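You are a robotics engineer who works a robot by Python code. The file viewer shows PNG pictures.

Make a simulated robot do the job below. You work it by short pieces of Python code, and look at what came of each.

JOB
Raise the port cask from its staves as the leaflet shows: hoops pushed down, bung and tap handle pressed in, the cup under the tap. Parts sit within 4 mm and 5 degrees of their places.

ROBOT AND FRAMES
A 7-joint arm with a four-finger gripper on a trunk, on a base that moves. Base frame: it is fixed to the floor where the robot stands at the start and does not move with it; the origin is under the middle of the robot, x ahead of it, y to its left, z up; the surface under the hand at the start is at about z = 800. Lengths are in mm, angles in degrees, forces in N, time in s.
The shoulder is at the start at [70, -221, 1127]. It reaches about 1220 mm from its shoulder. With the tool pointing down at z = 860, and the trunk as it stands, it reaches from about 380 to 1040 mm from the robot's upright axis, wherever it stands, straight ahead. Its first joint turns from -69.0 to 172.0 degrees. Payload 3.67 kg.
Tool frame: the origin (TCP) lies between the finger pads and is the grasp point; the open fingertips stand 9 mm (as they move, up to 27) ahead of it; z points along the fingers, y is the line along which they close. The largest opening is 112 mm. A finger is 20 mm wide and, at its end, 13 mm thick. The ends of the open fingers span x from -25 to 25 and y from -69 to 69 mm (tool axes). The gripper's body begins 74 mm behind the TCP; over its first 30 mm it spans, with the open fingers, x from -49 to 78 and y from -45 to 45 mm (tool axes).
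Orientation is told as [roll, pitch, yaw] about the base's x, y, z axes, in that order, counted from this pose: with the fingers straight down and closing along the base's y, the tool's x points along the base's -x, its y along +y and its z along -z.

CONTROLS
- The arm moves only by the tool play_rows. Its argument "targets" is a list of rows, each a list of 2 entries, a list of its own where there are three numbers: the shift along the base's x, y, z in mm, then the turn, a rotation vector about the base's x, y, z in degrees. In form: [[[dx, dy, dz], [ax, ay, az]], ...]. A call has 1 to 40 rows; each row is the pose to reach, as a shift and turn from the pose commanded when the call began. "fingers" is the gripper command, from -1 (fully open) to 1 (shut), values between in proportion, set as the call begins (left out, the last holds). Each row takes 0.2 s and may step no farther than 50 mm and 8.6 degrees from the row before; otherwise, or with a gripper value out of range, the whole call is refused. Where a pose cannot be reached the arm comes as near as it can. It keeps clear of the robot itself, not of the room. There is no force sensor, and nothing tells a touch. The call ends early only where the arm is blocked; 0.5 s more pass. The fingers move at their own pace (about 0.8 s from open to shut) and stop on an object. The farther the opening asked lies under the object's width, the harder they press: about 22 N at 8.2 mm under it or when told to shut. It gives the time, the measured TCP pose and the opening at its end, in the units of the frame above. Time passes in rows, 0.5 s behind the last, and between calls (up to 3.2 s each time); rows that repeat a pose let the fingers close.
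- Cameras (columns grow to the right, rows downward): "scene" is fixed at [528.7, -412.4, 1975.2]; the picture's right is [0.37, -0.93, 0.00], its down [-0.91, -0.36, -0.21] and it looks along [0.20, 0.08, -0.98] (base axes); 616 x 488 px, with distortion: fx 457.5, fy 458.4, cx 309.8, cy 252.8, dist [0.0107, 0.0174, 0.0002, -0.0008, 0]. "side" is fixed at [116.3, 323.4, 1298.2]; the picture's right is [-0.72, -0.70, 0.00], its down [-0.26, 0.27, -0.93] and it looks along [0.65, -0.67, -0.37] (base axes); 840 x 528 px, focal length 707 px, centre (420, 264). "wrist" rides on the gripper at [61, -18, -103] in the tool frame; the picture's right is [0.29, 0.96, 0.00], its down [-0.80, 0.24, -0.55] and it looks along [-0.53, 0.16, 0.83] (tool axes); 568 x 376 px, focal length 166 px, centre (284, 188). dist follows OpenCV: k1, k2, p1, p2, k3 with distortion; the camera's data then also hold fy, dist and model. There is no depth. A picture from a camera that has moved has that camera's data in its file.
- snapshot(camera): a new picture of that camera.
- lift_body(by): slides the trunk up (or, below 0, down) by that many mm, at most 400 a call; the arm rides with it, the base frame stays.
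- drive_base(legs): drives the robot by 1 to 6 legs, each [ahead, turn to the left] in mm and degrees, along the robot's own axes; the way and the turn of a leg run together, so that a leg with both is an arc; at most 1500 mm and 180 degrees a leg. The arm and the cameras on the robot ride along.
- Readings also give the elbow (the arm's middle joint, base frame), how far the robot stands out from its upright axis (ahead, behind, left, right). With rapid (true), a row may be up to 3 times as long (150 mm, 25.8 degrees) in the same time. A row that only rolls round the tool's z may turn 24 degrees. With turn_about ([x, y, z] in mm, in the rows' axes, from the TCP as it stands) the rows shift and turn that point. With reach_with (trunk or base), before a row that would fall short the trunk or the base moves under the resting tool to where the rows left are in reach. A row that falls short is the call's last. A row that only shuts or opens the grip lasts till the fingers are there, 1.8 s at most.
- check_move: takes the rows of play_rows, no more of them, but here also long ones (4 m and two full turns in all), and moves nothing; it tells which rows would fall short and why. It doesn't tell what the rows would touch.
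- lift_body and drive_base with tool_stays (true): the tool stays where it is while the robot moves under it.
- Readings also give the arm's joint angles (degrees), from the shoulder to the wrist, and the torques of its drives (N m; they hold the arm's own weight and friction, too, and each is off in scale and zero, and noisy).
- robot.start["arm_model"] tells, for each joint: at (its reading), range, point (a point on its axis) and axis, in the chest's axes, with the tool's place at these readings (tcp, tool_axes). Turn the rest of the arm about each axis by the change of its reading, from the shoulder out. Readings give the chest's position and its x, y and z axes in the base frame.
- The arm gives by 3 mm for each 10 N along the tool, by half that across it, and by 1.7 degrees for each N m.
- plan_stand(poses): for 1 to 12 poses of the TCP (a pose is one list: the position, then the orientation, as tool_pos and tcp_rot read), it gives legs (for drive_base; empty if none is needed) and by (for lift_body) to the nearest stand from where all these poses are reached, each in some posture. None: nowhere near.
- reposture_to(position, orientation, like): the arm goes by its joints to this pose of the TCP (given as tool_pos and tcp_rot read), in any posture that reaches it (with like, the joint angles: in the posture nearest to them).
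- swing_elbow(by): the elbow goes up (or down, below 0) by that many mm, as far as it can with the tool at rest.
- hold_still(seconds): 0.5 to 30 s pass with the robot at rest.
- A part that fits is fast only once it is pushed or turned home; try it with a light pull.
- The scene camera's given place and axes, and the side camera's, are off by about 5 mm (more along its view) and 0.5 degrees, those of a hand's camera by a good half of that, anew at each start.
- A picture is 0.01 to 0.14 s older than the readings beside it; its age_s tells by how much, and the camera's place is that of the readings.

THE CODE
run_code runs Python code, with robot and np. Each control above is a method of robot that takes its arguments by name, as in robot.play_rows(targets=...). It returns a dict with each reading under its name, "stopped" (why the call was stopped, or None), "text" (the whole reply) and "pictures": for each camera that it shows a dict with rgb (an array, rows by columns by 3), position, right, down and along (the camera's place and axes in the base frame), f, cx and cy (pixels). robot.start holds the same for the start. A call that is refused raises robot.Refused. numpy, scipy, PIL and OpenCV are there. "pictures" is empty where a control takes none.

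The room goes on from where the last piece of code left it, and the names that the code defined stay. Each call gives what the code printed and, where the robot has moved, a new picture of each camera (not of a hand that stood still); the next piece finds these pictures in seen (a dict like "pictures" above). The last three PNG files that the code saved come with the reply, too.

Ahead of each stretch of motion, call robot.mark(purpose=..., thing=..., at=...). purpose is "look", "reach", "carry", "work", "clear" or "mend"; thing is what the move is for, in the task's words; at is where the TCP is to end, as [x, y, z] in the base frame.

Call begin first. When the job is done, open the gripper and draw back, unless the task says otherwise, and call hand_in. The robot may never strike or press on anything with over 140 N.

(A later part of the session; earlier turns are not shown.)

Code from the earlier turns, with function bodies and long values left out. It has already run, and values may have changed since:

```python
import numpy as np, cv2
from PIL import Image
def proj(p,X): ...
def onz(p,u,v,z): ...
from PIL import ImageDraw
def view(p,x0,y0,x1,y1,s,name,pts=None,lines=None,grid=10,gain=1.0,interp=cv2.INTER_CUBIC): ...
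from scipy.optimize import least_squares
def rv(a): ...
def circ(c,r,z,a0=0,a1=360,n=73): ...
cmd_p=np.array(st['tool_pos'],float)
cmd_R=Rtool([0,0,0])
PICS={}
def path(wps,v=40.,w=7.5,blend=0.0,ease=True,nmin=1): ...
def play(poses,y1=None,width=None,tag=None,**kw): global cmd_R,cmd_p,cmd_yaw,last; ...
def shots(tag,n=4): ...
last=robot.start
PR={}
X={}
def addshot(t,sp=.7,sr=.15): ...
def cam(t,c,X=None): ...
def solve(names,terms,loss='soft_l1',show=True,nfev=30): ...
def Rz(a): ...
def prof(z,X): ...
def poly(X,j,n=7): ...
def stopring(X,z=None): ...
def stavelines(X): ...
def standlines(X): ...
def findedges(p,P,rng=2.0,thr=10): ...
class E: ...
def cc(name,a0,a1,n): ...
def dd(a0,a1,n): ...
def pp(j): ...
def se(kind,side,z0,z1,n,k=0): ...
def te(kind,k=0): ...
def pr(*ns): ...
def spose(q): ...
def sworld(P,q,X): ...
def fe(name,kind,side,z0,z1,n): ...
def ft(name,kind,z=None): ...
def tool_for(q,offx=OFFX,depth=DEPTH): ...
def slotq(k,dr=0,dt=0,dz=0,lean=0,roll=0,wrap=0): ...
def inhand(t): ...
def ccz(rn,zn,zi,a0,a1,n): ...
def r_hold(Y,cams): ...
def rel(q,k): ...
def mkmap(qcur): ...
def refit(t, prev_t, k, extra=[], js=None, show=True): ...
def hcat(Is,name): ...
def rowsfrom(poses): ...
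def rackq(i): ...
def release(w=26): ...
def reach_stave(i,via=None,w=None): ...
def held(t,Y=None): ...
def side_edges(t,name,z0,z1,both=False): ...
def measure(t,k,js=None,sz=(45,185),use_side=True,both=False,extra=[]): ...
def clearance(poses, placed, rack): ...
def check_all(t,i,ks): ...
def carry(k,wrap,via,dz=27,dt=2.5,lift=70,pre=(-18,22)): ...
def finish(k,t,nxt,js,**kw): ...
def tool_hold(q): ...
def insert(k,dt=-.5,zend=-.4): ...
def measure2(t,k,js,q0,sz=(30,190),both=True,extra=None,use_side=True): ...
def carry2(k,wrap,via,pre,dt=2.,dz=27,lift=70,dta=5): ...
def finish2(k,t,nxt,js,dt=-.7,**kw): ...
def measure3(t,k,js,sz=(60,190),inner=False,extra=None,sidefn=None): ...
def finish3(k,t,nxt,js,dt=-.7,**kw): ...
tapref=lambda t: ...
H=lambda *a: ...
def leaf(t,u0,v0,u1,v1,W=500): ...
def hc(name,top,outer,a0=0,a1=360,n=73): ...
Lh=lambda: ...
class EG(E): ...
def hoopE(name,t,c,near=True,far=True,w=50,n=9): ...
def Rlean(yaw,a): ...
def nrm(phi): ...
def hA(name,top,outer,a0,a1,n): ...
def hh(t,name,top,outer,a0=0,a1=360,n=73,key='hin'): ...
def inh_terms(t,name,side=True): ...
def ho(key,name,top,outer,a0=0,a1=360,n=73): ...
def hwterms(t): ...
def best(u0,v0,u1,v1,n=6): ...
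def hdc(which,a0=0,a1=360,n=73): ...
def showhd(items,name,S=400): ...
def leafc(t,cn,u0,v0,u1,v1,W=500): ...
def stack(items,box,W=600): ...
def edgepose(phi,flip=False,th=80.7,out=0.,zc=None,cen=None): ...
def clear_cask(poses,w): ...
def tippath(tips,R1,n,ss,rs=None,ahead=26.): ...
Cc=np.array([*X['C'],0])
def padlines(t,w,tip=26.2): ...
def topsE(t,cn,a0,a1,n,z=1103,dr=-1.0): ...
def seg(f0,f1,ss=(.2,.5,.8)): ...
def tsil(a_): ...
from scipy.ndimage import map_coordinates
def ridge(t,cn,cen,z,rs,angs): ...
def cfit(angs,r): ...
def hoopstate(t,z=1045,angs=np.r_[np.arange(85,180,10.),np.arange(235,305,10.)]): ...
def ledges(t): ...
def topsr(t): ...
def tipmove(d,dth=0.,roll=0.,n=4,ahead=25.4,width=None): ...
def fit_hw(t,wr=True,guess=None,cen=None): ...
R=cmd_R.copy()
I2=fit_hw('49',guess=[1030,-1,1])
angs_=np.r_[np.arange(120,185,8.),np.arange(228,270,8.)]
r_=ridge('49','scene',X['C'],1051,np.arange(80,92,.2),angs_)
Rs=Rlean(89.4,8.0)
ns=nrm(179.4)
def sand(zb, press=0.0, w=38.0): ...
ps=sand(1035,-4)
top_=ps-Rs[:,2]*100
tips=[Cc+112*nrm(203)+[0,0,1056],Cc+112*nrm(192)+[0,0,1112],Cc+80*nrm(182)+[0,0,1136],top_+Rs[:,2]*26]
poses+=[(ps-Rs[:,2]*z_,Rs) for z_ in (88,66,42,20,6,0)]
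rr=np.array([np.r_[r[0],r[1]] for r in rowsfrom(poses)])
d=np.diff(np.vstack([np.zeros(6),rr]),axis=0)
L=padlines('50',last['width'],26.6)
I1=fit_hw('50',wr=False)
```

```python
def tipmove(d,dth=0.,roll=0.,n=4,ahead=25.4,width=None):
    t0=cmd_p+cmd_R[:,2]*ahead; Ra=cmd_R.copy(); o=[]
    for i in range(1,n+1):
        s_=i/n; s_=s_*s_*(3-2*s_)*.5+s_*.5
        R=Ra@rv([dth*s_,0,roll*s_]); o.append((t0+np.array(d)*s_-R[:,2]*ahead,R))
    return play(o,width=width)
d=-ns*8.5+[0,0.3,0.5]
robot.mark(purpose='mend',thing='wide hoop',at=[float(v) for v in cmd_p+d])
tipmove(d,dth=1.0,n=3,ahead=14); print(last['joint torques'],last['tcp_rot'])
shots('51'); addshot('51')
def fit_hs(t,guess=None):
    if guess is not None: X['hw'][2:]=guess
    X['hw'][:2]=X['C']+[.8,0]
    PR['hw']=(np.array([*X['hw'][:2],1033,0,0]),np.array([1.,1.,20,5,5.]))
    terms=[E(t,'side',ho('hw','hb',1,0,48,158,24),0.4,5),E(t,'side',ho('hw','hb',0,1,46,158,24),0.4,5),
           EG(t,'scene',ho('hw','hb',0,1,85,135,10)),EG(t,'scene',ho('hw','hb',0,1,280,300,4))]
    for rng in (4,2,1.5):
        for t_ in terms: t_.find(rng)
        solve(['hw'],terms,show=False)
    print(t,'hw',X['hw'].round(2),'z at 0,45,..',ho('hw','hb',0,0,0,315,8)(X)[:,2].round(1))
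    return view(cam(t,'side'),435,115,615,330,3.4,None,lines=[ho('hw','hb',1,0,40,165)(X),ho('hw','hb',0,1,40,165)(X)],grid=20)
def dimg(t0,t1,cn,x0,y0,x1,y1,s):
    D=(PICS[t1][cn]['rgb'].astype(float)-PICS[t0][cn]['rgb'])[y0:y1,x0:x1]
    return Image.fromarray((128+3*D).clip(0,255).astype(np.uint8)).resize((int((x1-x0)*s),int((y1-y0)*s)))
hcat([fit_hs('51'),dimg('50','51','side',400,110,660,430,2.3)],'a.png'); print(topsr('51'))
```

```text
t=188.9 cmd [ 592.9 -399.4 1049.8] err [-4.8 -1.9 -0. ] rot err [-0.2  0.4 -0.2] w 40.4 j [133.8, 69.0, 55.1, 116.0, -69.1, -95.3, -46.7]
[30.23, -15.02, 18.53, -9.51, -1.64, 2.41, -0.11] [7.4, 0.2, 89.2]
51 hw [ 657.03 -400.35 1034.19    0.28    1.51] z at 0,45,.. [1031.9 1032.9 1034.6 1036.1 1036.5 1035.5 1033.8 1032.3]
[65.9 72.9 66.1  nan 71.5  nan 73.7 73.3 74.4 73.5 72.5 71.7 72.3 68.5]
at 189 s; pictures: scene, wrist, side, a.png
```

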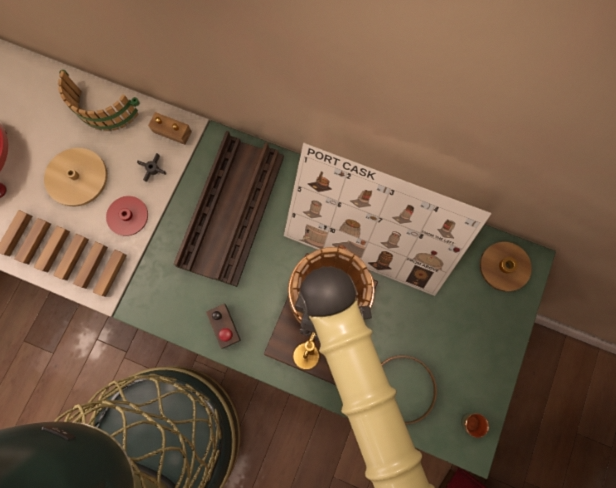

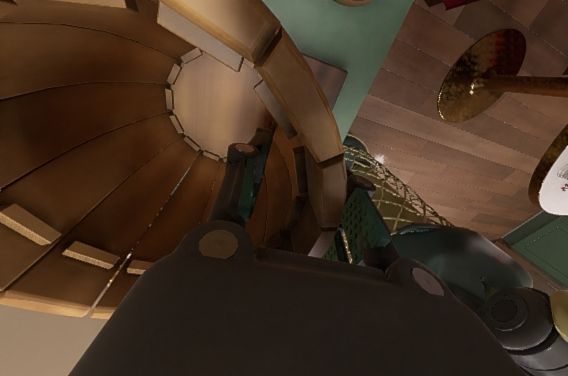

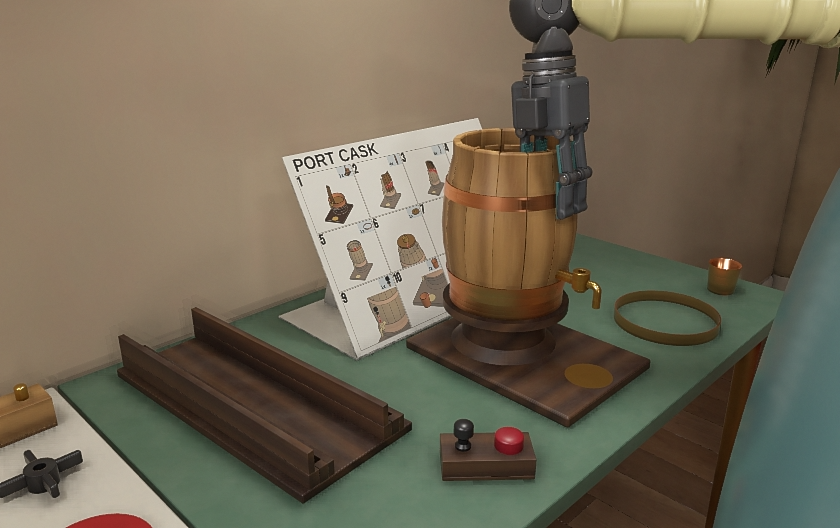

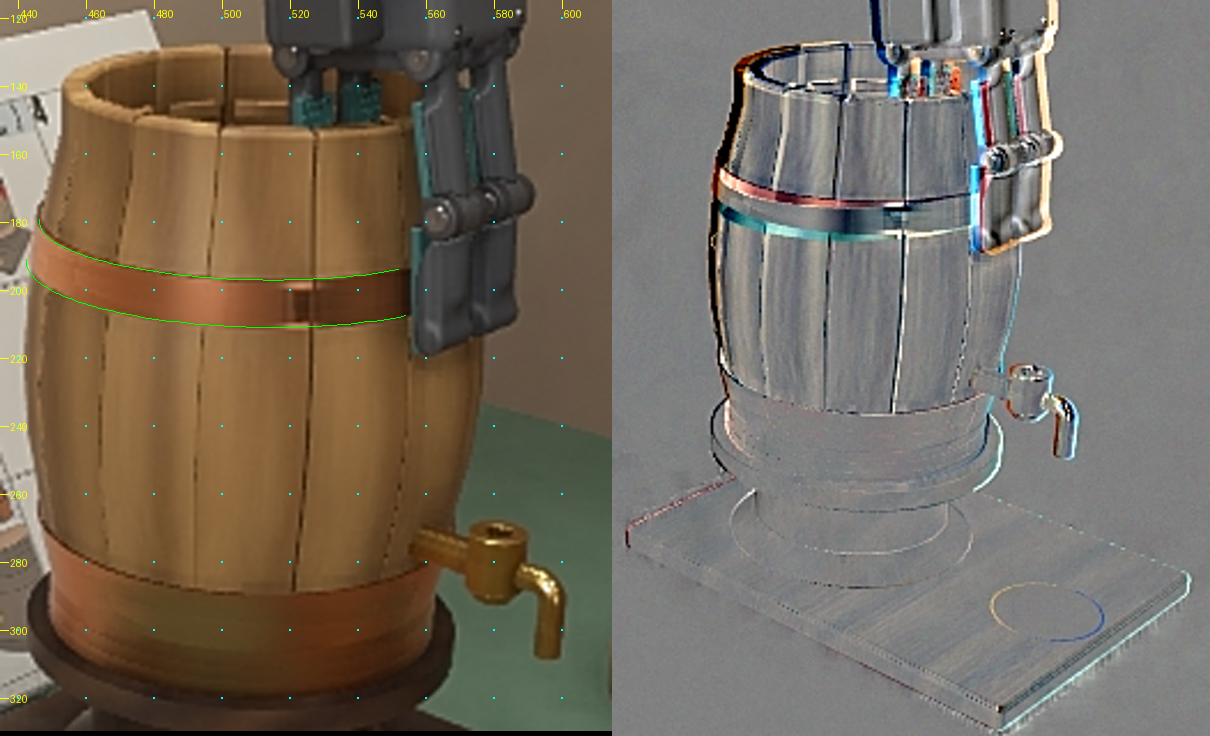

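```python
def stand_shift(t0,t1):
    # align patches that show only the stand
    o=[]
    for cn,(x0,y0,x1,y1),P in (('side',(560,355,625,395),[511.4,-399.5,815.8]),('side',(585,285,610,315),[511,-399.5,925]),('side',(400,325,440,355),[754,-305,810]),('scene',(258,335,290,368),[470,-305,815]),('scene',(325,370,350,392),[470,-495,815])):
        A_=PICS[t0][cn]['rgb'][y0:y1,x0:x1].astype(np.float32).mean(2); B_=PICS[t1][cn]['rgb'][y0:y1,x0:x1].astype(np.float32).mean(2)
        M=np.eye(2,3,dtype=np.float32)
        try: cc,M=cv2.findTransformECC(A_,B_,M,cv2.MOTION_TRANSLATION,(3,100,1e-6),None,3)
        except Exception: continue
        c=cam(t0,cn); q=proj(c,np.array([P],float))[0]; d=onz(c,q[0]+M[0,2],q[1]+M[1,2],P[2])-P
        print(cn,P,round(cc,3),M[:,2].round(2),d[:2].round(2))
stand_shift('50','51'); print(); stand_shift('38','50')
```

```text
side [511.4, -399.5, 815.8] 0.947 [-1.02 -0.32] [1.38 0.25]
side [511, -399.5, 925] 0.961 [-1.11 -0.3 ] [1.45 0.21]
side [754, -305, 810] 0.993 [-0.2  0.1] [-0.01  0.41]
scene [470, -305, 815] 0.924 [ 0.38 -0.57] [ 1.6  -0.34]
scene [470, -495, 815] 0.991 [1.03 0.1 ] [ 0.71 -2.41]

side [511.4, -399.5, 815.8] 0.66 [-1.21  1.02] [-0.25  3.32]
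side [511, -399.5, 925] 0.991 [-0.06  0.01] [0.04 0.08]
side [754, -305, 810] 1.0 [ 0.   -0.01] [ 0.01 -0.02]
scene [470, -305, 815] 0.879 [ 0.3  -0.13] [ 0.57 -0.55]
at 189 s; pictures: none, as the robot has not moved
```

```python
X['C']=X['C']+[1.4,0.25]; Cc=np.array([*X['C'],0])
d=-ns*1.7+[0,0,10.0]
robot.mark(purpose='mend',thing='wide hoop',at=[float(v) for v in cmd_p+d])
tipmove(d,n=5,ahead=14); print(last['joint torques'],last['tcp_rot'])
shots('52'); addshot('52')
hcat([fit_hs('52',guess=[1043,0.3,2]),dimg('51','52','side',400,110,660,430,2.3)],'a.png'); print(topsr('52')); stand_shift('51','52')
```

```text
t=190.3 cmd [ 594.6 -399.4 1059.8] err [-4.  -2.6 -0.1] rot err [-0.19  0.5  -0.2 ] w 40.0 j [134.4, 68.7, 55.3, 115.4, -68.4, -96.1, -46.9]
[32.9, -16.57, 19.92, -10.07, -1.46, 2.3, -0.27] [7.5, 0.2, 89.2]
52 hw [ 658.08 -399.63 1045.1    -4.98    0.8 ] z at 0,45,.. [1043.9 1039.  1037.6 1040.7 1046.3 1051.2 1052.6 1049.5]
[63.9 71.1 65.6  nan 71.6 73.1 73.  72.7 73.9 73.4  nan 72.2 72.9  nan]
side [511.4, -399.5, 815.8] 0.968 [-0.35 -0.04] [0.37 0.24]
side [511, -399.5, 925] 0.971 [-0.56 -0.14] [0.71 0.15]
side [754, -305, 810] 0.998 [-0.07  0.03] [-0.    0.14]
scene [470, -305, 815] 0.899 [-0.   -0.34] [0.74 0.32]
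scene [470, -495, 815] 0.989 [1.31 0.82] [-0.6  -3.65]
at 190 s; pictures: scene, wrist, side, a.png
```

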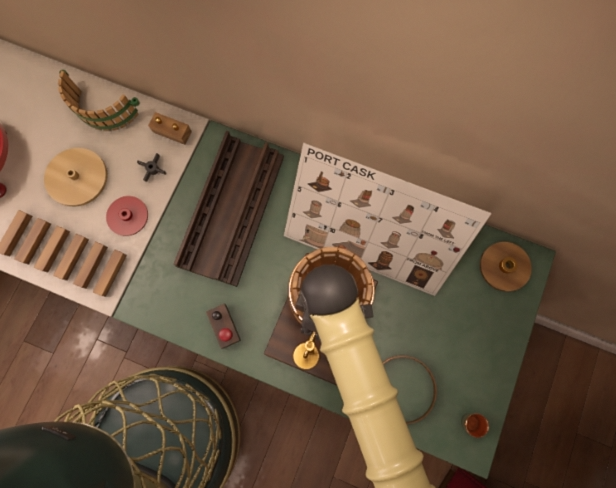

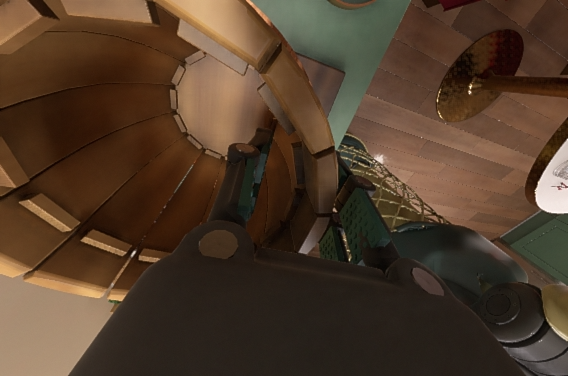

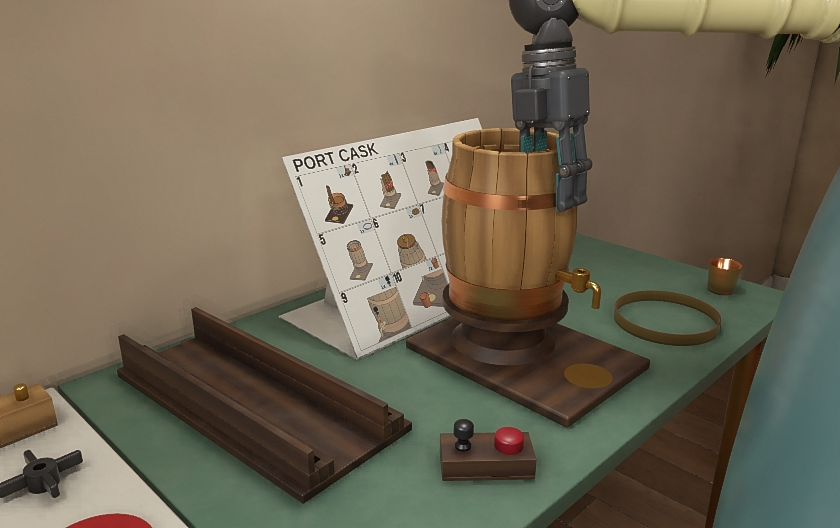

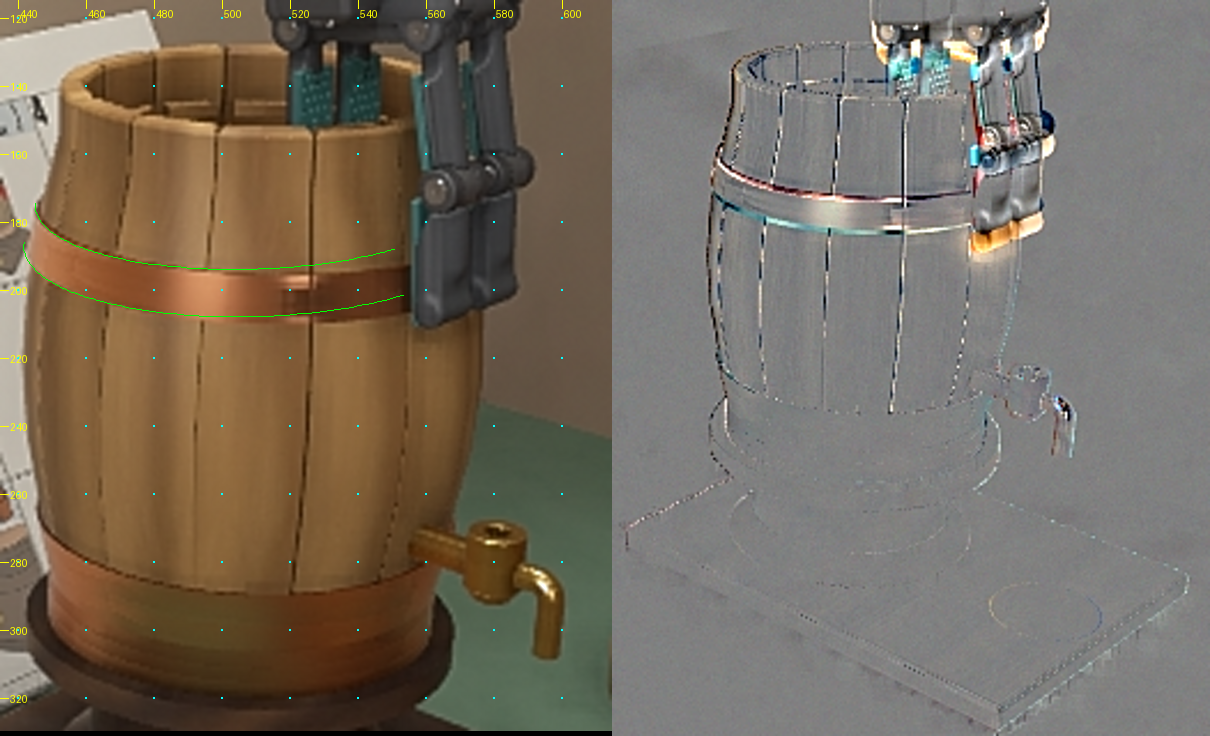

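```python
X['C']=X['C']+[0.5,0.2]; Cc=np.array([*X['C'],0])
hcat([fit_hs('51',guess=[1034,0.3,1.5]),fit_hs('52',guess=[1037,0,0.5])],'a.png'); print(X['C'])
view(cam('52','scene'),280,240,390,350,8,'c.png',lines=[circ(X['C'],75.8,1103),circ(X['C'],65.3,1103)],grid=10)
```

```text
51 hw [ 657.94 -400.07 1036.06   -0.68    0.56] z at 0,45,.. [1035.2 1034.7 1035.  1035.9 1036.9 1037.4 1037.1 1036.2]
52 hw [ 659.13 -400.18 1037.67   -0.18   -0.03] z at 0,45,.. [1037.7 1037.5 1037.4 1037.4 1037.6 1037.8 1037.9 1037.9]
[ 656.36 -400.43]
at 190 s; pictures: a.png, c.png
```

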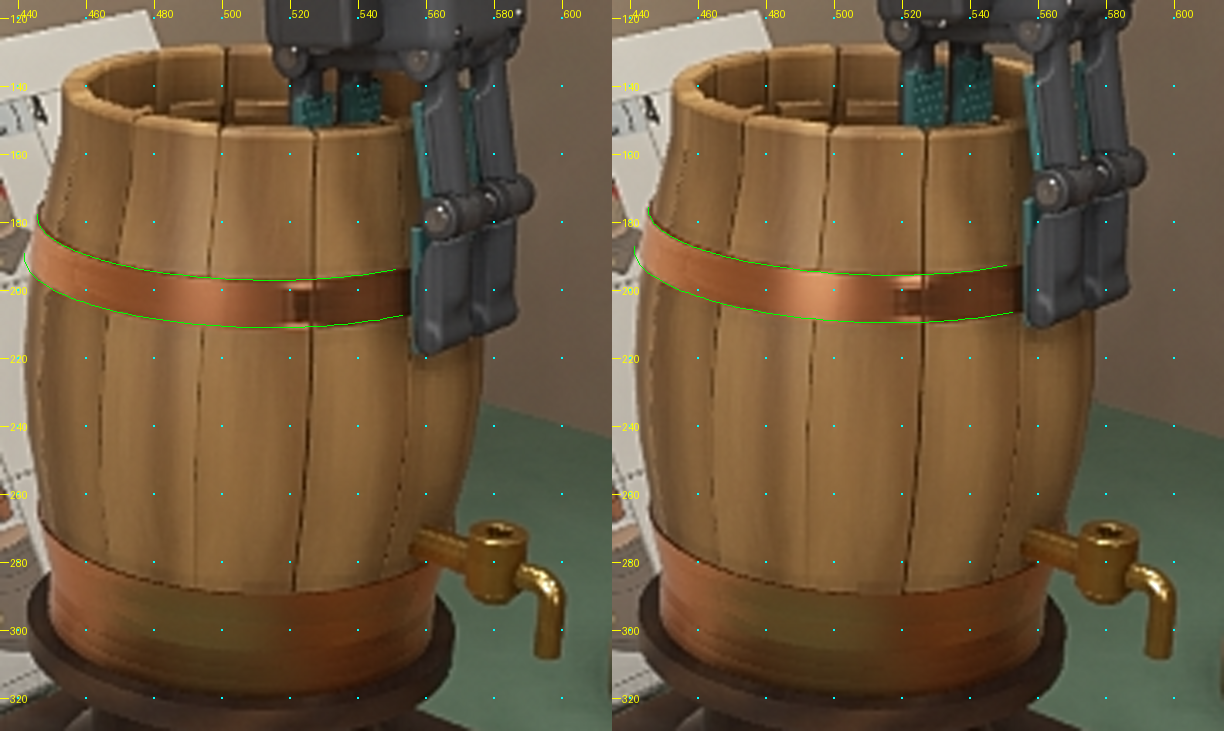

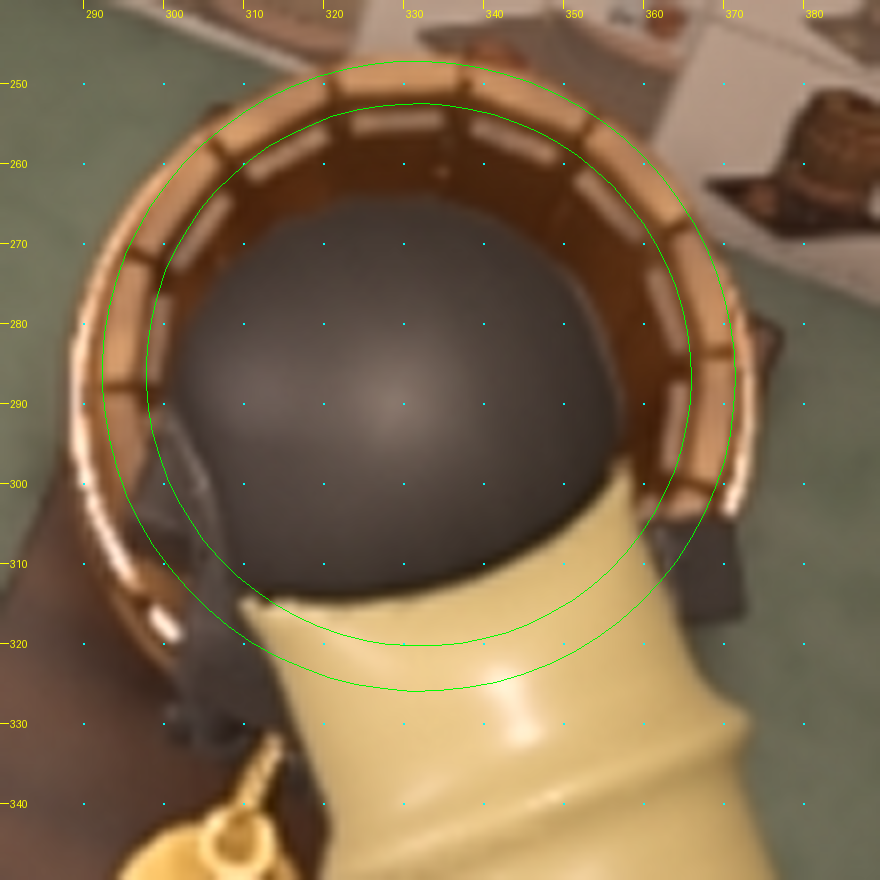

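```python
d=ns*6.5
robot.mark(purpose='mend',thing='wide hoop',at=[float(v) for v in cmd_p+d])
tipmove(d,n=4,ahead=14); print(last['joint torques'],last['tcp_rot'])
shots('53'); addshot('53')
hcat([fit_hs('53',guess=[1035,0,1]),dimg('52','53','side',400,110,660,430,2.3)],'a.png'); print(topsr('53')); stand_shift('52','53')
```

```text
t=191.2 cmd [ 588.1 -399.4 1059.8] err [ 0.  -0.7  0.1] rot err [-0.2  0.1 -0.1] w 38.1 j [134.8, 69.0, 55.3, 115.9, -68.5, -96.1, -46.6]
[30.36, -14.73, 17.52, -5.99, -0.08, 0.18, -0.09] [7.1, 0.2, 89.3]
53 hw [ 658.16 -400.54 1032.2     0.95    3.7 ] z at 0,45,.. [1026.6 1029.3 1033.6 1037.2 1037.8 1035.1 1030.8 1027.3]
[69.  75.4 66.9  nan 69.4 69.  68.2 68.  68.7 69.9 71.  71.3 73.  70.6]
side [511.4, -399.5, 815.8] 0.995 [-0.04  0.01] [0.02 0.07]
side [511, -399.5, 925] 0.999 [-0.01 -0.01] [ 0.03 -0.03]
side [754, -305, 810] 1.0 [-0.02 -0.  ] [0.03 0.02]
scene [470, -305, 815] 0.998 [ 0.02 -0.06] [0.14 0.02]
scene [470, -495, 815] 0.997 [-1.89 -0.11] [-1.48  4.36]
at 191 s; pictures: scene, wrist, side, a.png
```

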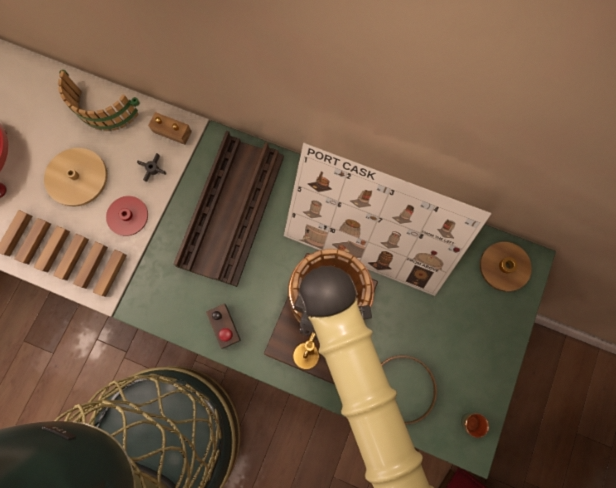

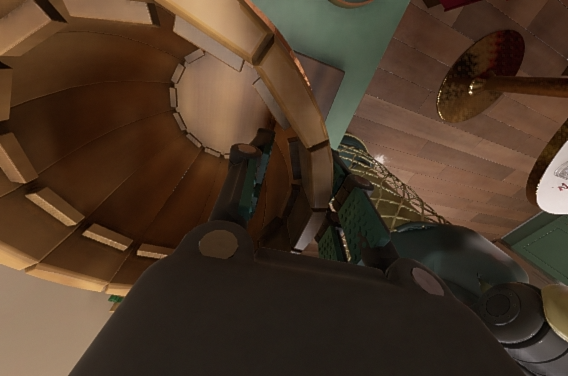

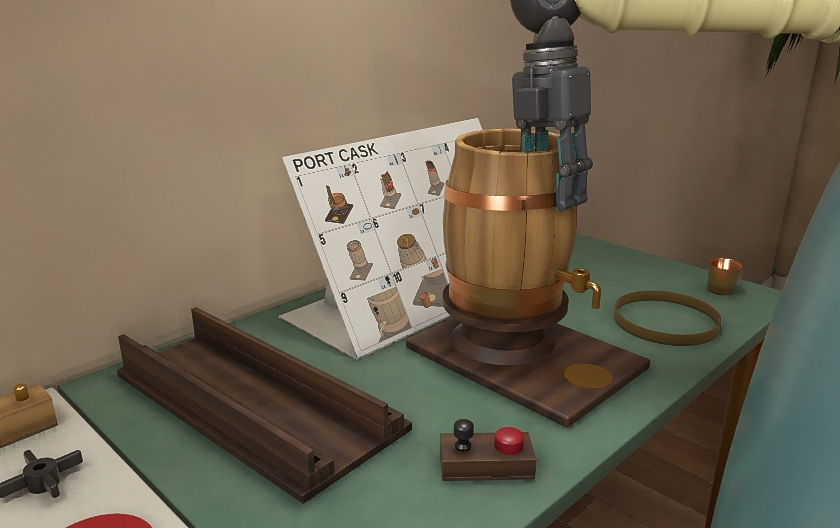

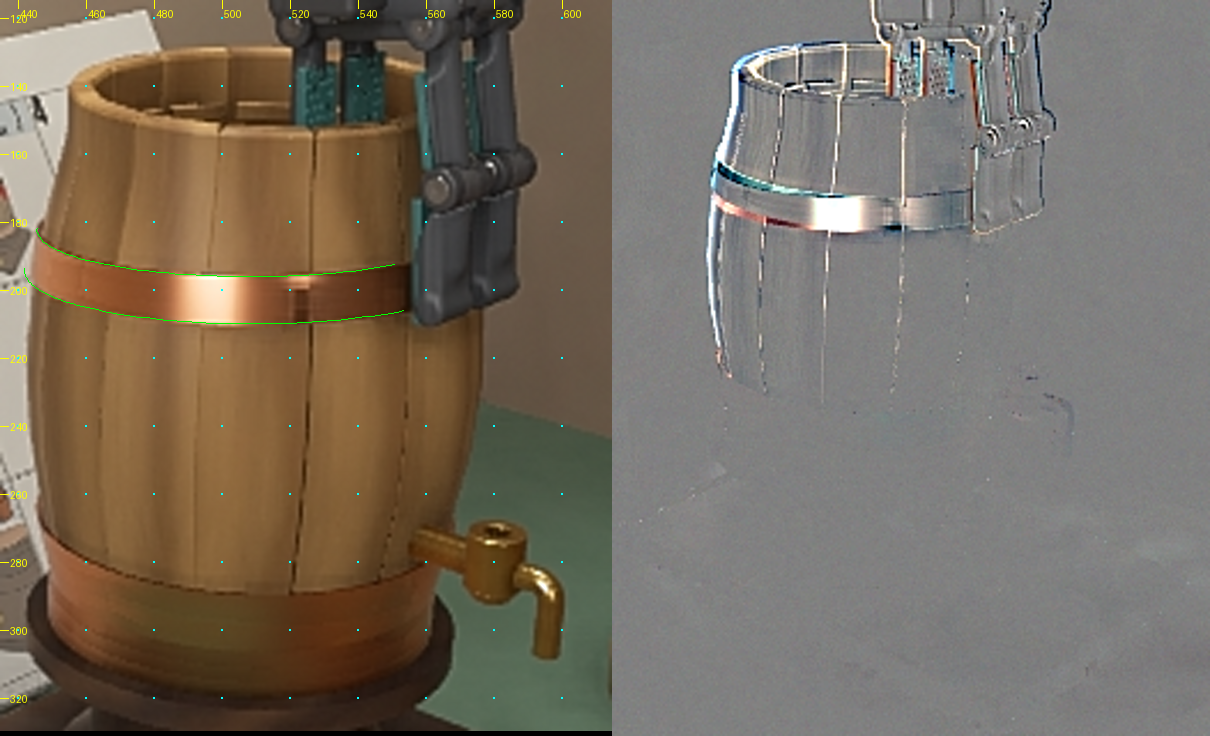

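```python
def stack(items,box,W=600,thr=0.96,verb=False):
    ref=None;acc=[];used=[]
    for t,cn in items:
        I=leafc(t,cn,*box,W=W); g=cv2.GaussianBlur(I.mean(2),(0,0),3)
        bg=np.percentile(I.reshape(-1,3),75,axis=0)
        if ref is None: ref=g; acc.append(I/bg*215); used.append(t); continue
        M=np.eye(2,3,dtype=np.float32)
        try:
            cc,M=cv2.findTransformECC(ref,g,M,cv2.MOTION_TRANSLATION,(3,100,1e-6))
            cc,M=cv2.findTransformECC(ref,g,M,cv2.MOTION_AFFINE,(3,100,1e-6))
            J=cv2.warpAffine(I,M,(I.shape[1],I.shape[0]),flags=cv2.INTER_LINEAR|cv2.WARP_INVERSE_MAP,borderMode=cv2.BORDER_REPLICATE)
            if verb: print(t,cn,round(cc,3),M.round(3).ravel())
            if cc>thr: acc.append(J/bg*215); used.append(t)
        except Exception as e: pass
    print(used); return np.mean(acc,0)
W_=lambda *ts:[(t,'wrist') for t in ts]
boxf=(0.53,0.695,0.73,0.985)
Sf=stack(W_('43','42','44','45','46','47','48','49','14','13','16'),boxf,W=900,verb=True)
Image.fromarray(((Sf-20)*1.25).clip(0,255).astype(np.uint8)).save('a.png')
box5=(0.05,0.44,0.23,0.69)
S5=stack(W_('6','5','7','20','10','4','8','9','22'),box5,W=900)
Image.fromarray(((S5-60)*1.6).clip(0,255).astype(np.uint8)).save('b.png')
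box7=(0.54,0.44,0.72,0.69)
S7=stack(W_('15','31','13','14','1','29','27','42','43','46','47'),box7,W=900)
Image.fromarray(((S7-60)*1.6).clip(0,255).astype(np.uint8)).save('c.png')
```

```text
42 wrist 0.999 [ 1.   -0.    4.96 -0.    1.   15.44]
44 wrist 0.998 [ 0.99  0.    5.15  0.    1.   22.97]
45 wrist 0.999 [ 1.    0.    9.46 -0.    1.   13.85]
46 wrist 0.999 [ 1.    0.    5.36 -0.    1.   15.26]
47 wrist 0.999 [ 1.    0.    3.06 -0.    1.    9.54]
48 wrist 0.999 [ 1.    0.    7.25 -0.    1.   16.13]
49 wrist 0.998 [  1.01  -0.    29.46   0.     1.01 -10.32]
14 wrist 0.98 [ 1.   -0.01 20.34  0.01  1.   28.6 ]
13 wrist 0.978 [ 1.   -0.01 19.3   0.01  0.99 30.28]
16 wrist 0.975 [ 1.   -0.01 21.54  0.    0.99 33.85]
['43', '42', '44', '45', '46', '47', '48', '49', '14', '13', '16']
['6', '5', '7', '20', '10', '4', '22']
['15', '1']
at 191 s; pictures: a.png, b.png, c.png
```

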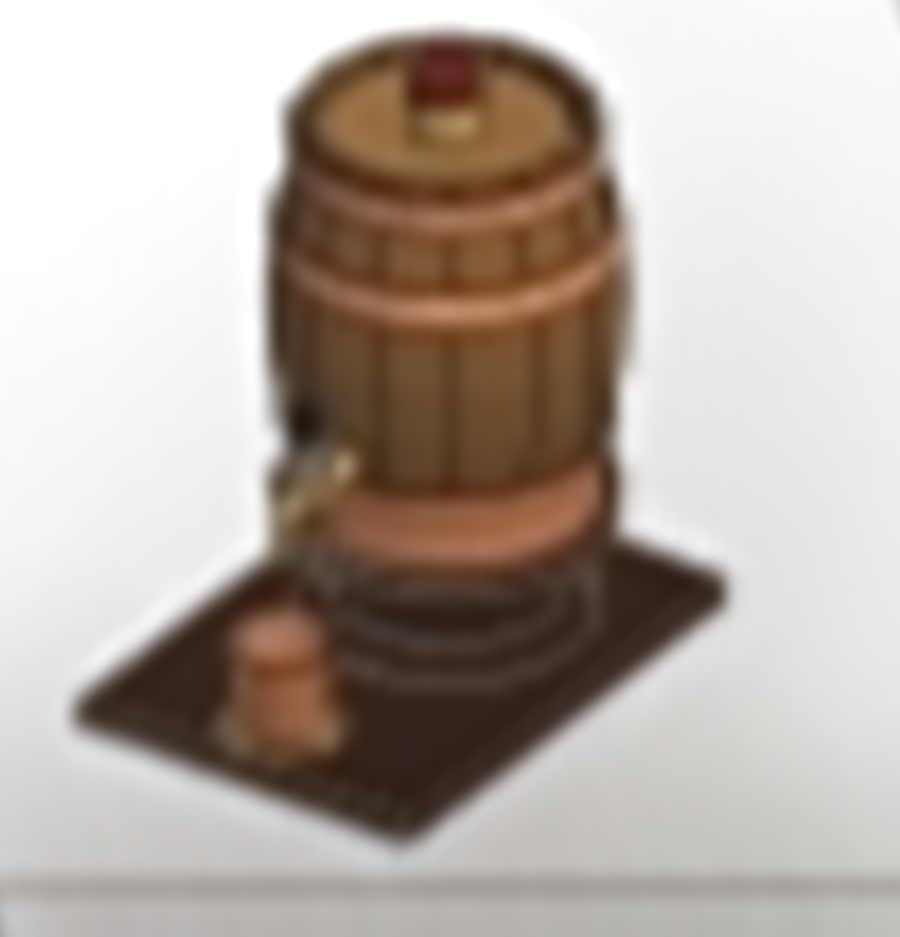

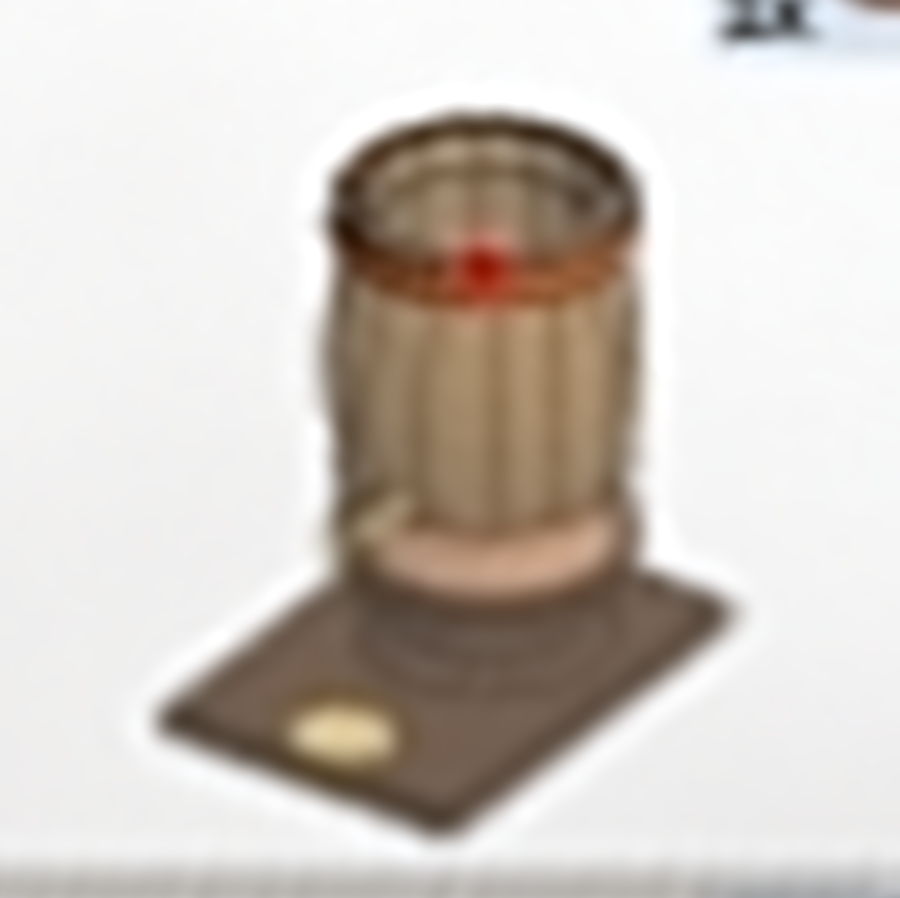

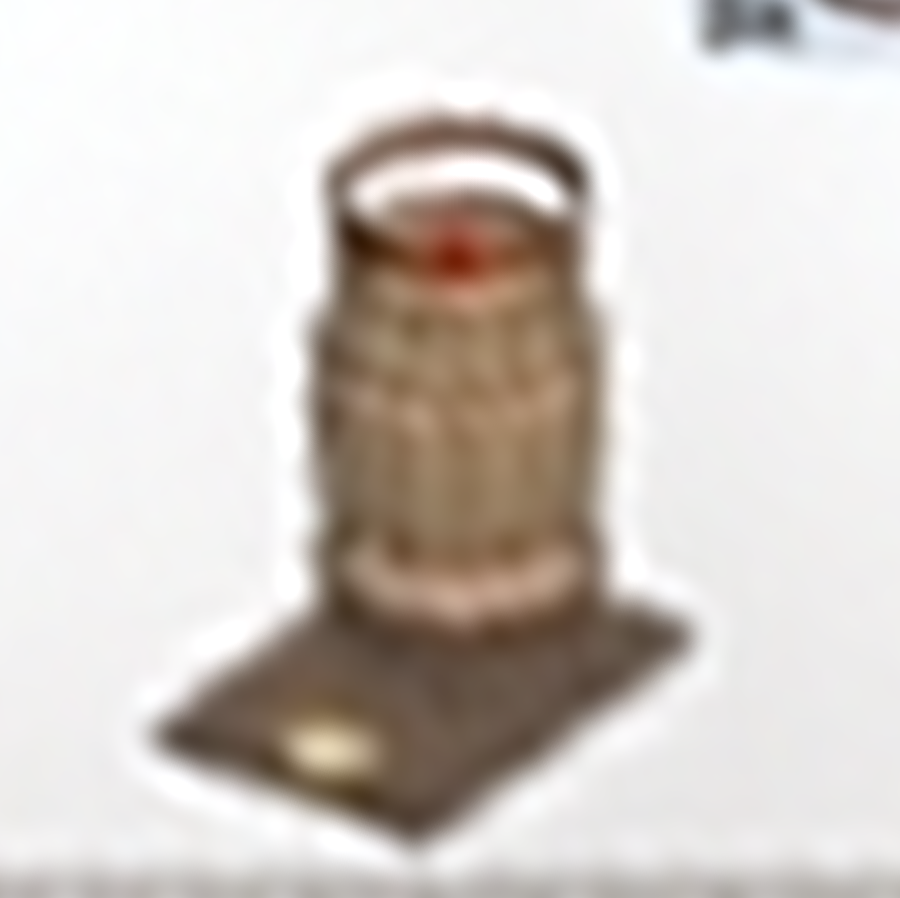

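```python
print(X['board'],X['zb'],X['disc2'],X['rim'],X['rimo'],X['ped'])
bd=X['board']; zb=X['zb'][0]; zt=X['zt'][0]
def oproj(P,q):
    az,el,k,u0,v0,ip,asp=q[:7]; az,el=np.radians([az,el]); P=np.atleast_2d(P)-[0,0,950]
    e=np.array([np.cos(az)*np.cos(el),np.sin(az)*np.cos(el),np.sin(el)]); r=np.array([-np.sin(az),np.cos(az),0]); up=np.cross(e,r)
    s=k/(1-ip*1e-3*(P@e)); return np.stack([u0+s*(P@r),v0-asp*s*(P@up)],1)
G=cv2.GaussianBlur(Sf.mean(2).astype(np.float32),(0,0),1.5)
def line(A,B,n=12,m=.12): return np.array(A)*(1-np.linspace(m,1-m,n))[:,None]+np.array(B)*np.linspace(m,1-m,n)[:,None]
def sil(q):
    az=q[0]; zs=np.linspace(960,1020,6); Rr=prof(zs-884.6,X)+10.5
    o=[(line([bd[0],bd[2],zt],[bd[0],-bd[2],zt]),1),(line([bd[0],-bd[2],zt],[bd[1],-bd[2],zt]),1),(line([bd[1],-bd[2],zb],[bd[1],0,zb],6,.2),1),(line([-60,bd[2],zb],[bd[0],bd[2],zb]),1),
       (np.stack([Rr*np.cos(np.radians(az+90)),Rr*np.sin(np.radians(az+90)),zs],1),1),(np.stack([Rr*np.cos(np.radians(az-90)),Rr*np.sin(np.radians(az-90)),zs],1)[2:],1),
       (circ([0,0],78.5,1102,az+95,az+155,8),1),(circ([0,0],78.5,1102,az+205,az+265,8),1)]
    return [oproj(P,q) for P,_ in o]
def nrm2(Q):
    T=np.gradient(Q,axis=0); T/=np.linalg.norm(T,axis=1)[:,None]; N=np.stack([T[:,1],-T[:,0]],1)
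    return N*np.sign(((Q-[440,500])*N).sum(1).mean())
q=np.array([215,32,2.0,450,380,0,1.0,2.0])
pts=np.array([[bd[0],bd[2],(zb+zt)/2],[bd[0],-bd[2],zt],[bd[1],-bd[2],(zb+zt)/2],[X['disc2'][0],0,zb]]); uv=np.array([[74,712],[402,848],[728,590],[283,722]])
q[:5]=least_squares(lambda x:(oproj(pts,np.r_[x,0,1])-uv).ravel(),q[:5]).x; print(q)
for it in range(3):
    obs=[]
    for Q in sil(q):
        N=nrm2(Q); s_=np.arange(-25,25,.5); Pp=Q[:,None]+N[:,None]*s_[None,:,None]
        v=map_coordinates(G,[Pp[...,1],Pp[...,0]],order=1); i=np.gradient(v,axis=1).argmax(1); obs.append((Q+N*s_[i][:,None],N))
    f=lambda x:np.r_[np.concatenate([((o-Q)*N).sum(1)-x[7] for Q,(o,N) in zip(sil(x),obs)]),(x[6]-1)/.01,x[5]/.5]
    s=least_squares(f,q,loss='soft_l1',f_scale=2); q=s.x
print(q.round(3),np.sqrt(np.mean(s.fun**2)))
I=Image.fromarray(((Sf-20)*1.25).clip(0,255).astype(np.uint8)); d=ImageDraw.Draw(I)
for Q in sil(q): d.line([tuple(p) for p in Q],fill=(0,0,255))
for r_,z_,col in ((86,1052,'lime'),(88.7,1036,'lime'),(78.6,1102.5,'cyan'),(78.6,1085,'cyan'),(85,930,'yellow')):
    d.line([tuple(p) for p in oproj(circ([0,0],r_,z_,q[0]-90,q[0]+90),q)],fill=col)
d.line([tuple(p) for p in oproj(circ([X['disc2'][0],0],31,zb),q)],fill='yellow')
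I.save('a.png')
Rr=cv2.GaussianBlur(Sf[...,0].astype(np.float32),(0,0),1.5)
for nm,r_,zr in (('wide',87.3,np.arange(1025,1060,.25)),('narrow',78.6,np.arange(1078,1108,.25)),('foot',83,np.arange(885,935,.25))):
    o=[]
    for da in (-40,-25,-10,10,25,40):
        v=[map_coordinates(Rr,oproj(circ([0,0],r_,z_,q[0]+da-7,q[0]+da+7,7),q).T[::-1],order=1).mean() for z_ in zr]; v=np.array(v); w_=np.clip(v-(v.max()*.6+v.min()*.4),0,None); o.append((w_*zr).sum()/w_.sum())
    print(nm,np.round(o,1))
qf=q.copy()
```

```text
[-176.    99.    97.5] [815.79] [-142.79   31.12] [ 82.43 929.74] [83.19] [ 88. 884.]
[215.18  31.58   2.05 447.94 366.39   0.     1.     2.  ]
[214.93  32.61   2.01 447.13 376.31  -0.06   0.99   2.43] 2.311233278850476
wide [1043.5 1044.  1044.4 1044.4 1044.1 1043.8]
narrow [1092.5 1093.3 1093.3 1093.2 1093.8 1093.4]
foot [921.9 906.4 906.8 906.6 906.7 907.2]
at 191 s; pictures: a.png
```

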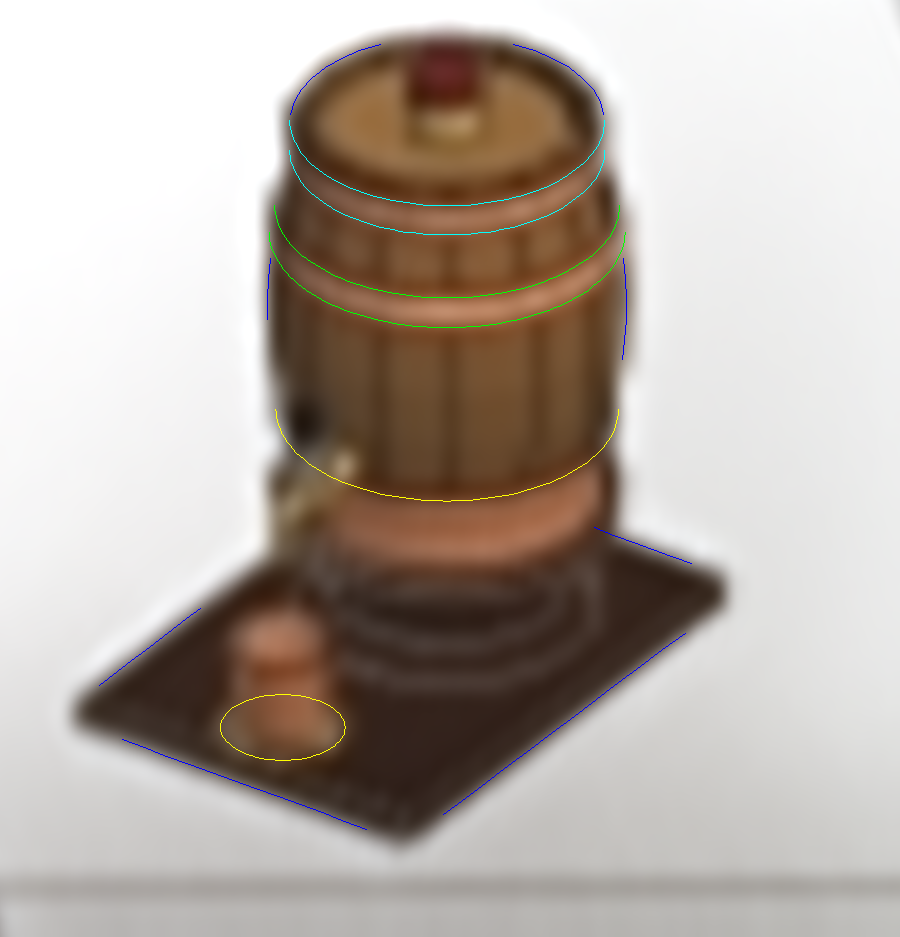

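```python
def rect(t,cen,z,half=75,s=4,cn='wrist',gain=1.3):
    c=cam(t,cn); g=np.arange(-half,half,1/s); yy,xx=np.meshgrid(-g,-g)
    P=np.stack([cen[0]+xx,cen[1]+yy,np.full(xx.shape,z)],-1); q=proj(c,P.reshape(-1,3)).reshape(*xx.shape,2).astype(np.float32)
    I=cv2.remap(c['rgb'].astype(np.float32),q[...,0],q[...,1],cv2.INTER_CUBIC).clip(0,255)
    return 255*(I/255)**(1/gain)
Cold=np.array([654.46,-400.88])
def rimg(t,cen,z,rads=(60,65.3),**k):
    I=Image.fromarray(rect(t,cen,z,**k).astype(np.uint8)); d=ImageDraw.Draw(I); m=I.width/2; s=k.get('s',4)
    for r in rads: d.ellipse([m-r*s,m-r*s,m+r*s,m+r*s],outline=(0,255,0))
    d.text((5,5),t,fill='yellow'); return I
hcat([rimg('39',Cold,910),rimg('41',Cold,910)],'a.png')
hcat([rimg('50',Cold,910),rimg('53',X['C'],910)],'b.png')
```

```text
at 191 s; pictures: a.png, b.png
```

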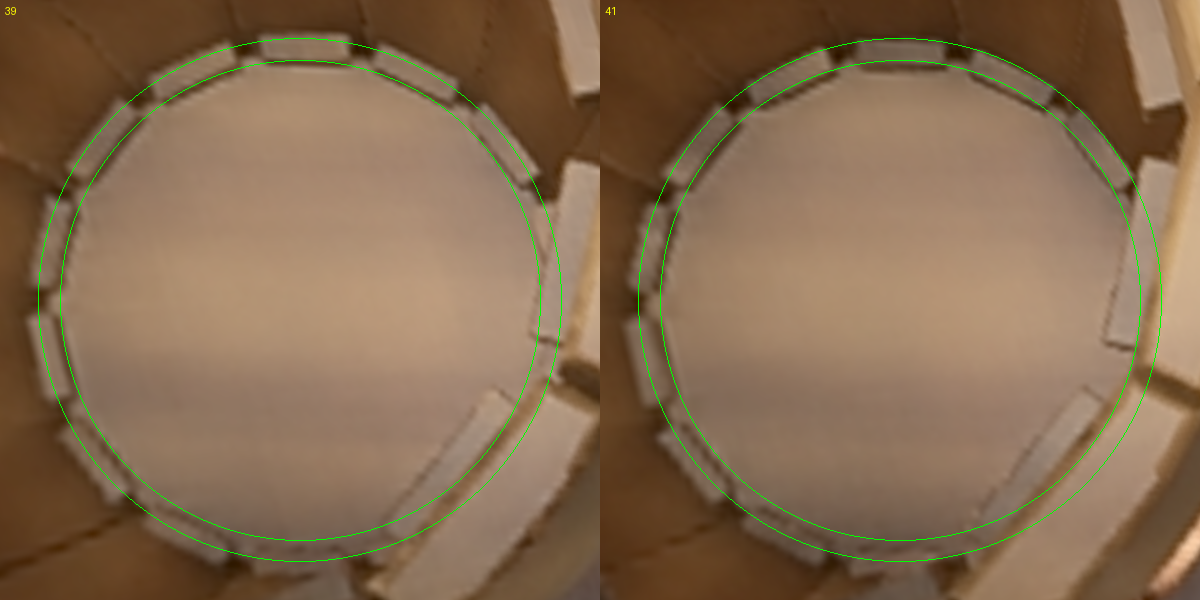

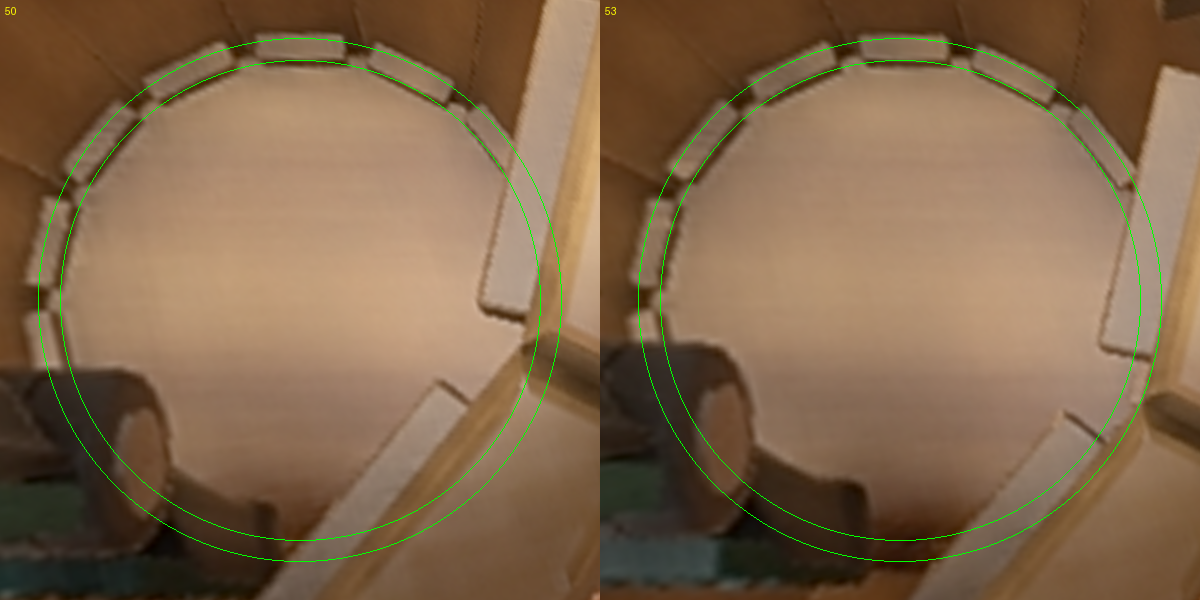

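```python
cs=cam('53','scene')
print('base front',[onz(cs,u,v,z).round(0) for u,v,z in ((240,440,50),(236,430,200),(222,430,330))])
print(robot.plan_stand(poses=[[913.6,-794.5,837.5,0,0,90]])['text'])
print(robot.plan_stand(poses=[[913.6,-794.5,837.5,0,0,60]])['text'])
R=cmd_R.copy(); p1=cmd_p+ns*2.0-R[:,2]*12; p2=cmd_p+ns*2.0-R[:,2]*95
for yw in (90,75,60):
    poses,y1=path([(p1,(89.4,R)),(p2,(89.4,R)),([640,-520,1165],(yw+89.4)/2),([760,-740,1060],yw),([844,-794,895],yw),([844,-794,837],yw)],v=42,blend=0.7)
    print(yw,robot.check_move(targets=rowsfrom(poses))['text'])
print(np.array([p for p,_ in poses]).round(0))
```

```text
base front [array([ 107., -271.,   50.]), array([ 165., -255.,  200.]), array([ 175., -222.,  330.])]
legs: [[0.0, -33.7], [270.4, 0.0], [0.0, 33.7]]
by: 0.0
legs: [[0.0, -33.7], [270.4, 0.0], [0.0, 33.7]]
by: 0.0
90 every row is in reach
75 every row is in reach
60 every row is in reach
[[ 589. -399. 1081.]
 [ 593. -399. 1120.]
 [ 600. -407. 1152.]
 [ 613. -442. 1158.]
 [ 626. -479. 1161.]
 [ 639. -516. 1163.]
 [ 656. -549. 1151.]
 [ 674. -582. 1136.]
 [ 691. -614. 1120.]
 [ 709. -646. 1105.]
 [ 727. -679. 1089.]
 [ 744. -711. 1074.]
 [ 762. -740. 1055.]
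 [ 779. -752. 1022.]
 [ 797. -763.  988.]
 [ 814. -775.  954.]
 [ 831. -786.  920.]
 [ 844. -794.  884.]
 [ 844. -794.  853.]
 [ 844. -794.  837.]]
at 191 s; pictures: scene, wrist, side
```

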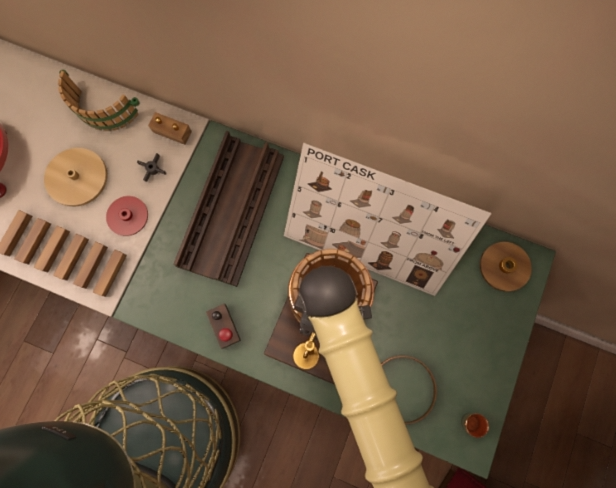

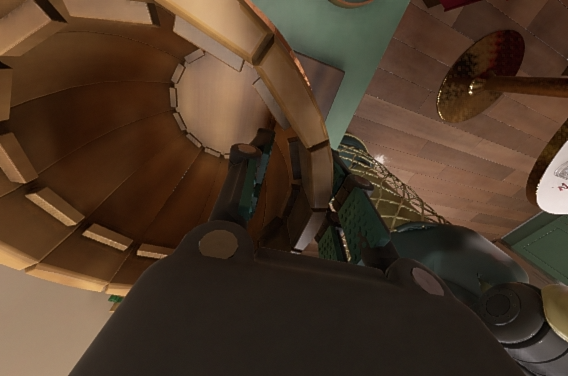

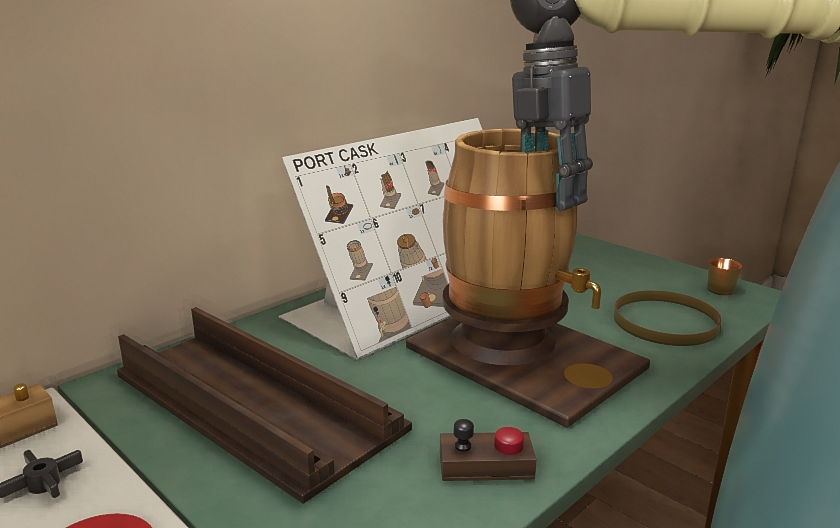

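```python
robot.mark(purpose='reach',thing='top head',at=[913.6,-794.5,837.5])
poses,y1=path([(p1,(89.4,R)),(p2,(89.4,R)),([640,-520,1165],82),([760,-745,1060],75),([839,-794,890],75)],v=42,blend=0.7)
play(poses,y1,width=None)
r0=dict(last); print(r0['robot x, y, heading'])
r=robot.drive_base(legs=[[75,0]]); last=r; print(r['text'])
```

```text
t=196.2 cmd [ 839. -794.  890.] err [-0.8 -3.4 -0.6] rot err [ 0.03  0.1  -0.1 ] w 38.1 j [103.5, 54.4, 54.4, 42.3, -66.3, -80.0, -91.6]
[-4.0, -1.5, -0.0]
time: 197.9
tool_pos: [913.5, -796.6, 890.2]
tcp_rot: [0.0, 0.1, 74.9]
width: 38.1
joint angles: [103.6, 54.4, 54.4, 42.4, -66.4, -80.0, -91.5]
joint torques: [45.73, -5.66, 11.47, -8.83, -0.08, 0.05, -0.14]
elbow: [468.7, -629.0, 1184.0]
trunk travel left (down, up): [-574.0, 266.0]
robot x, y, heading: [75.0, -0.7, -0.1]
stands out: [891.0, 280.0, 300.0, 885.0]
chest position: [75.2, -1.5, 1125.7]
chest axes: [[1.0, 0.0005, -0.0007], [-0.0005, 1.0, 0.0008], [0.0007, -0.0008, 1.0]]
at 198 s; pictures: scene, wrist, side
```

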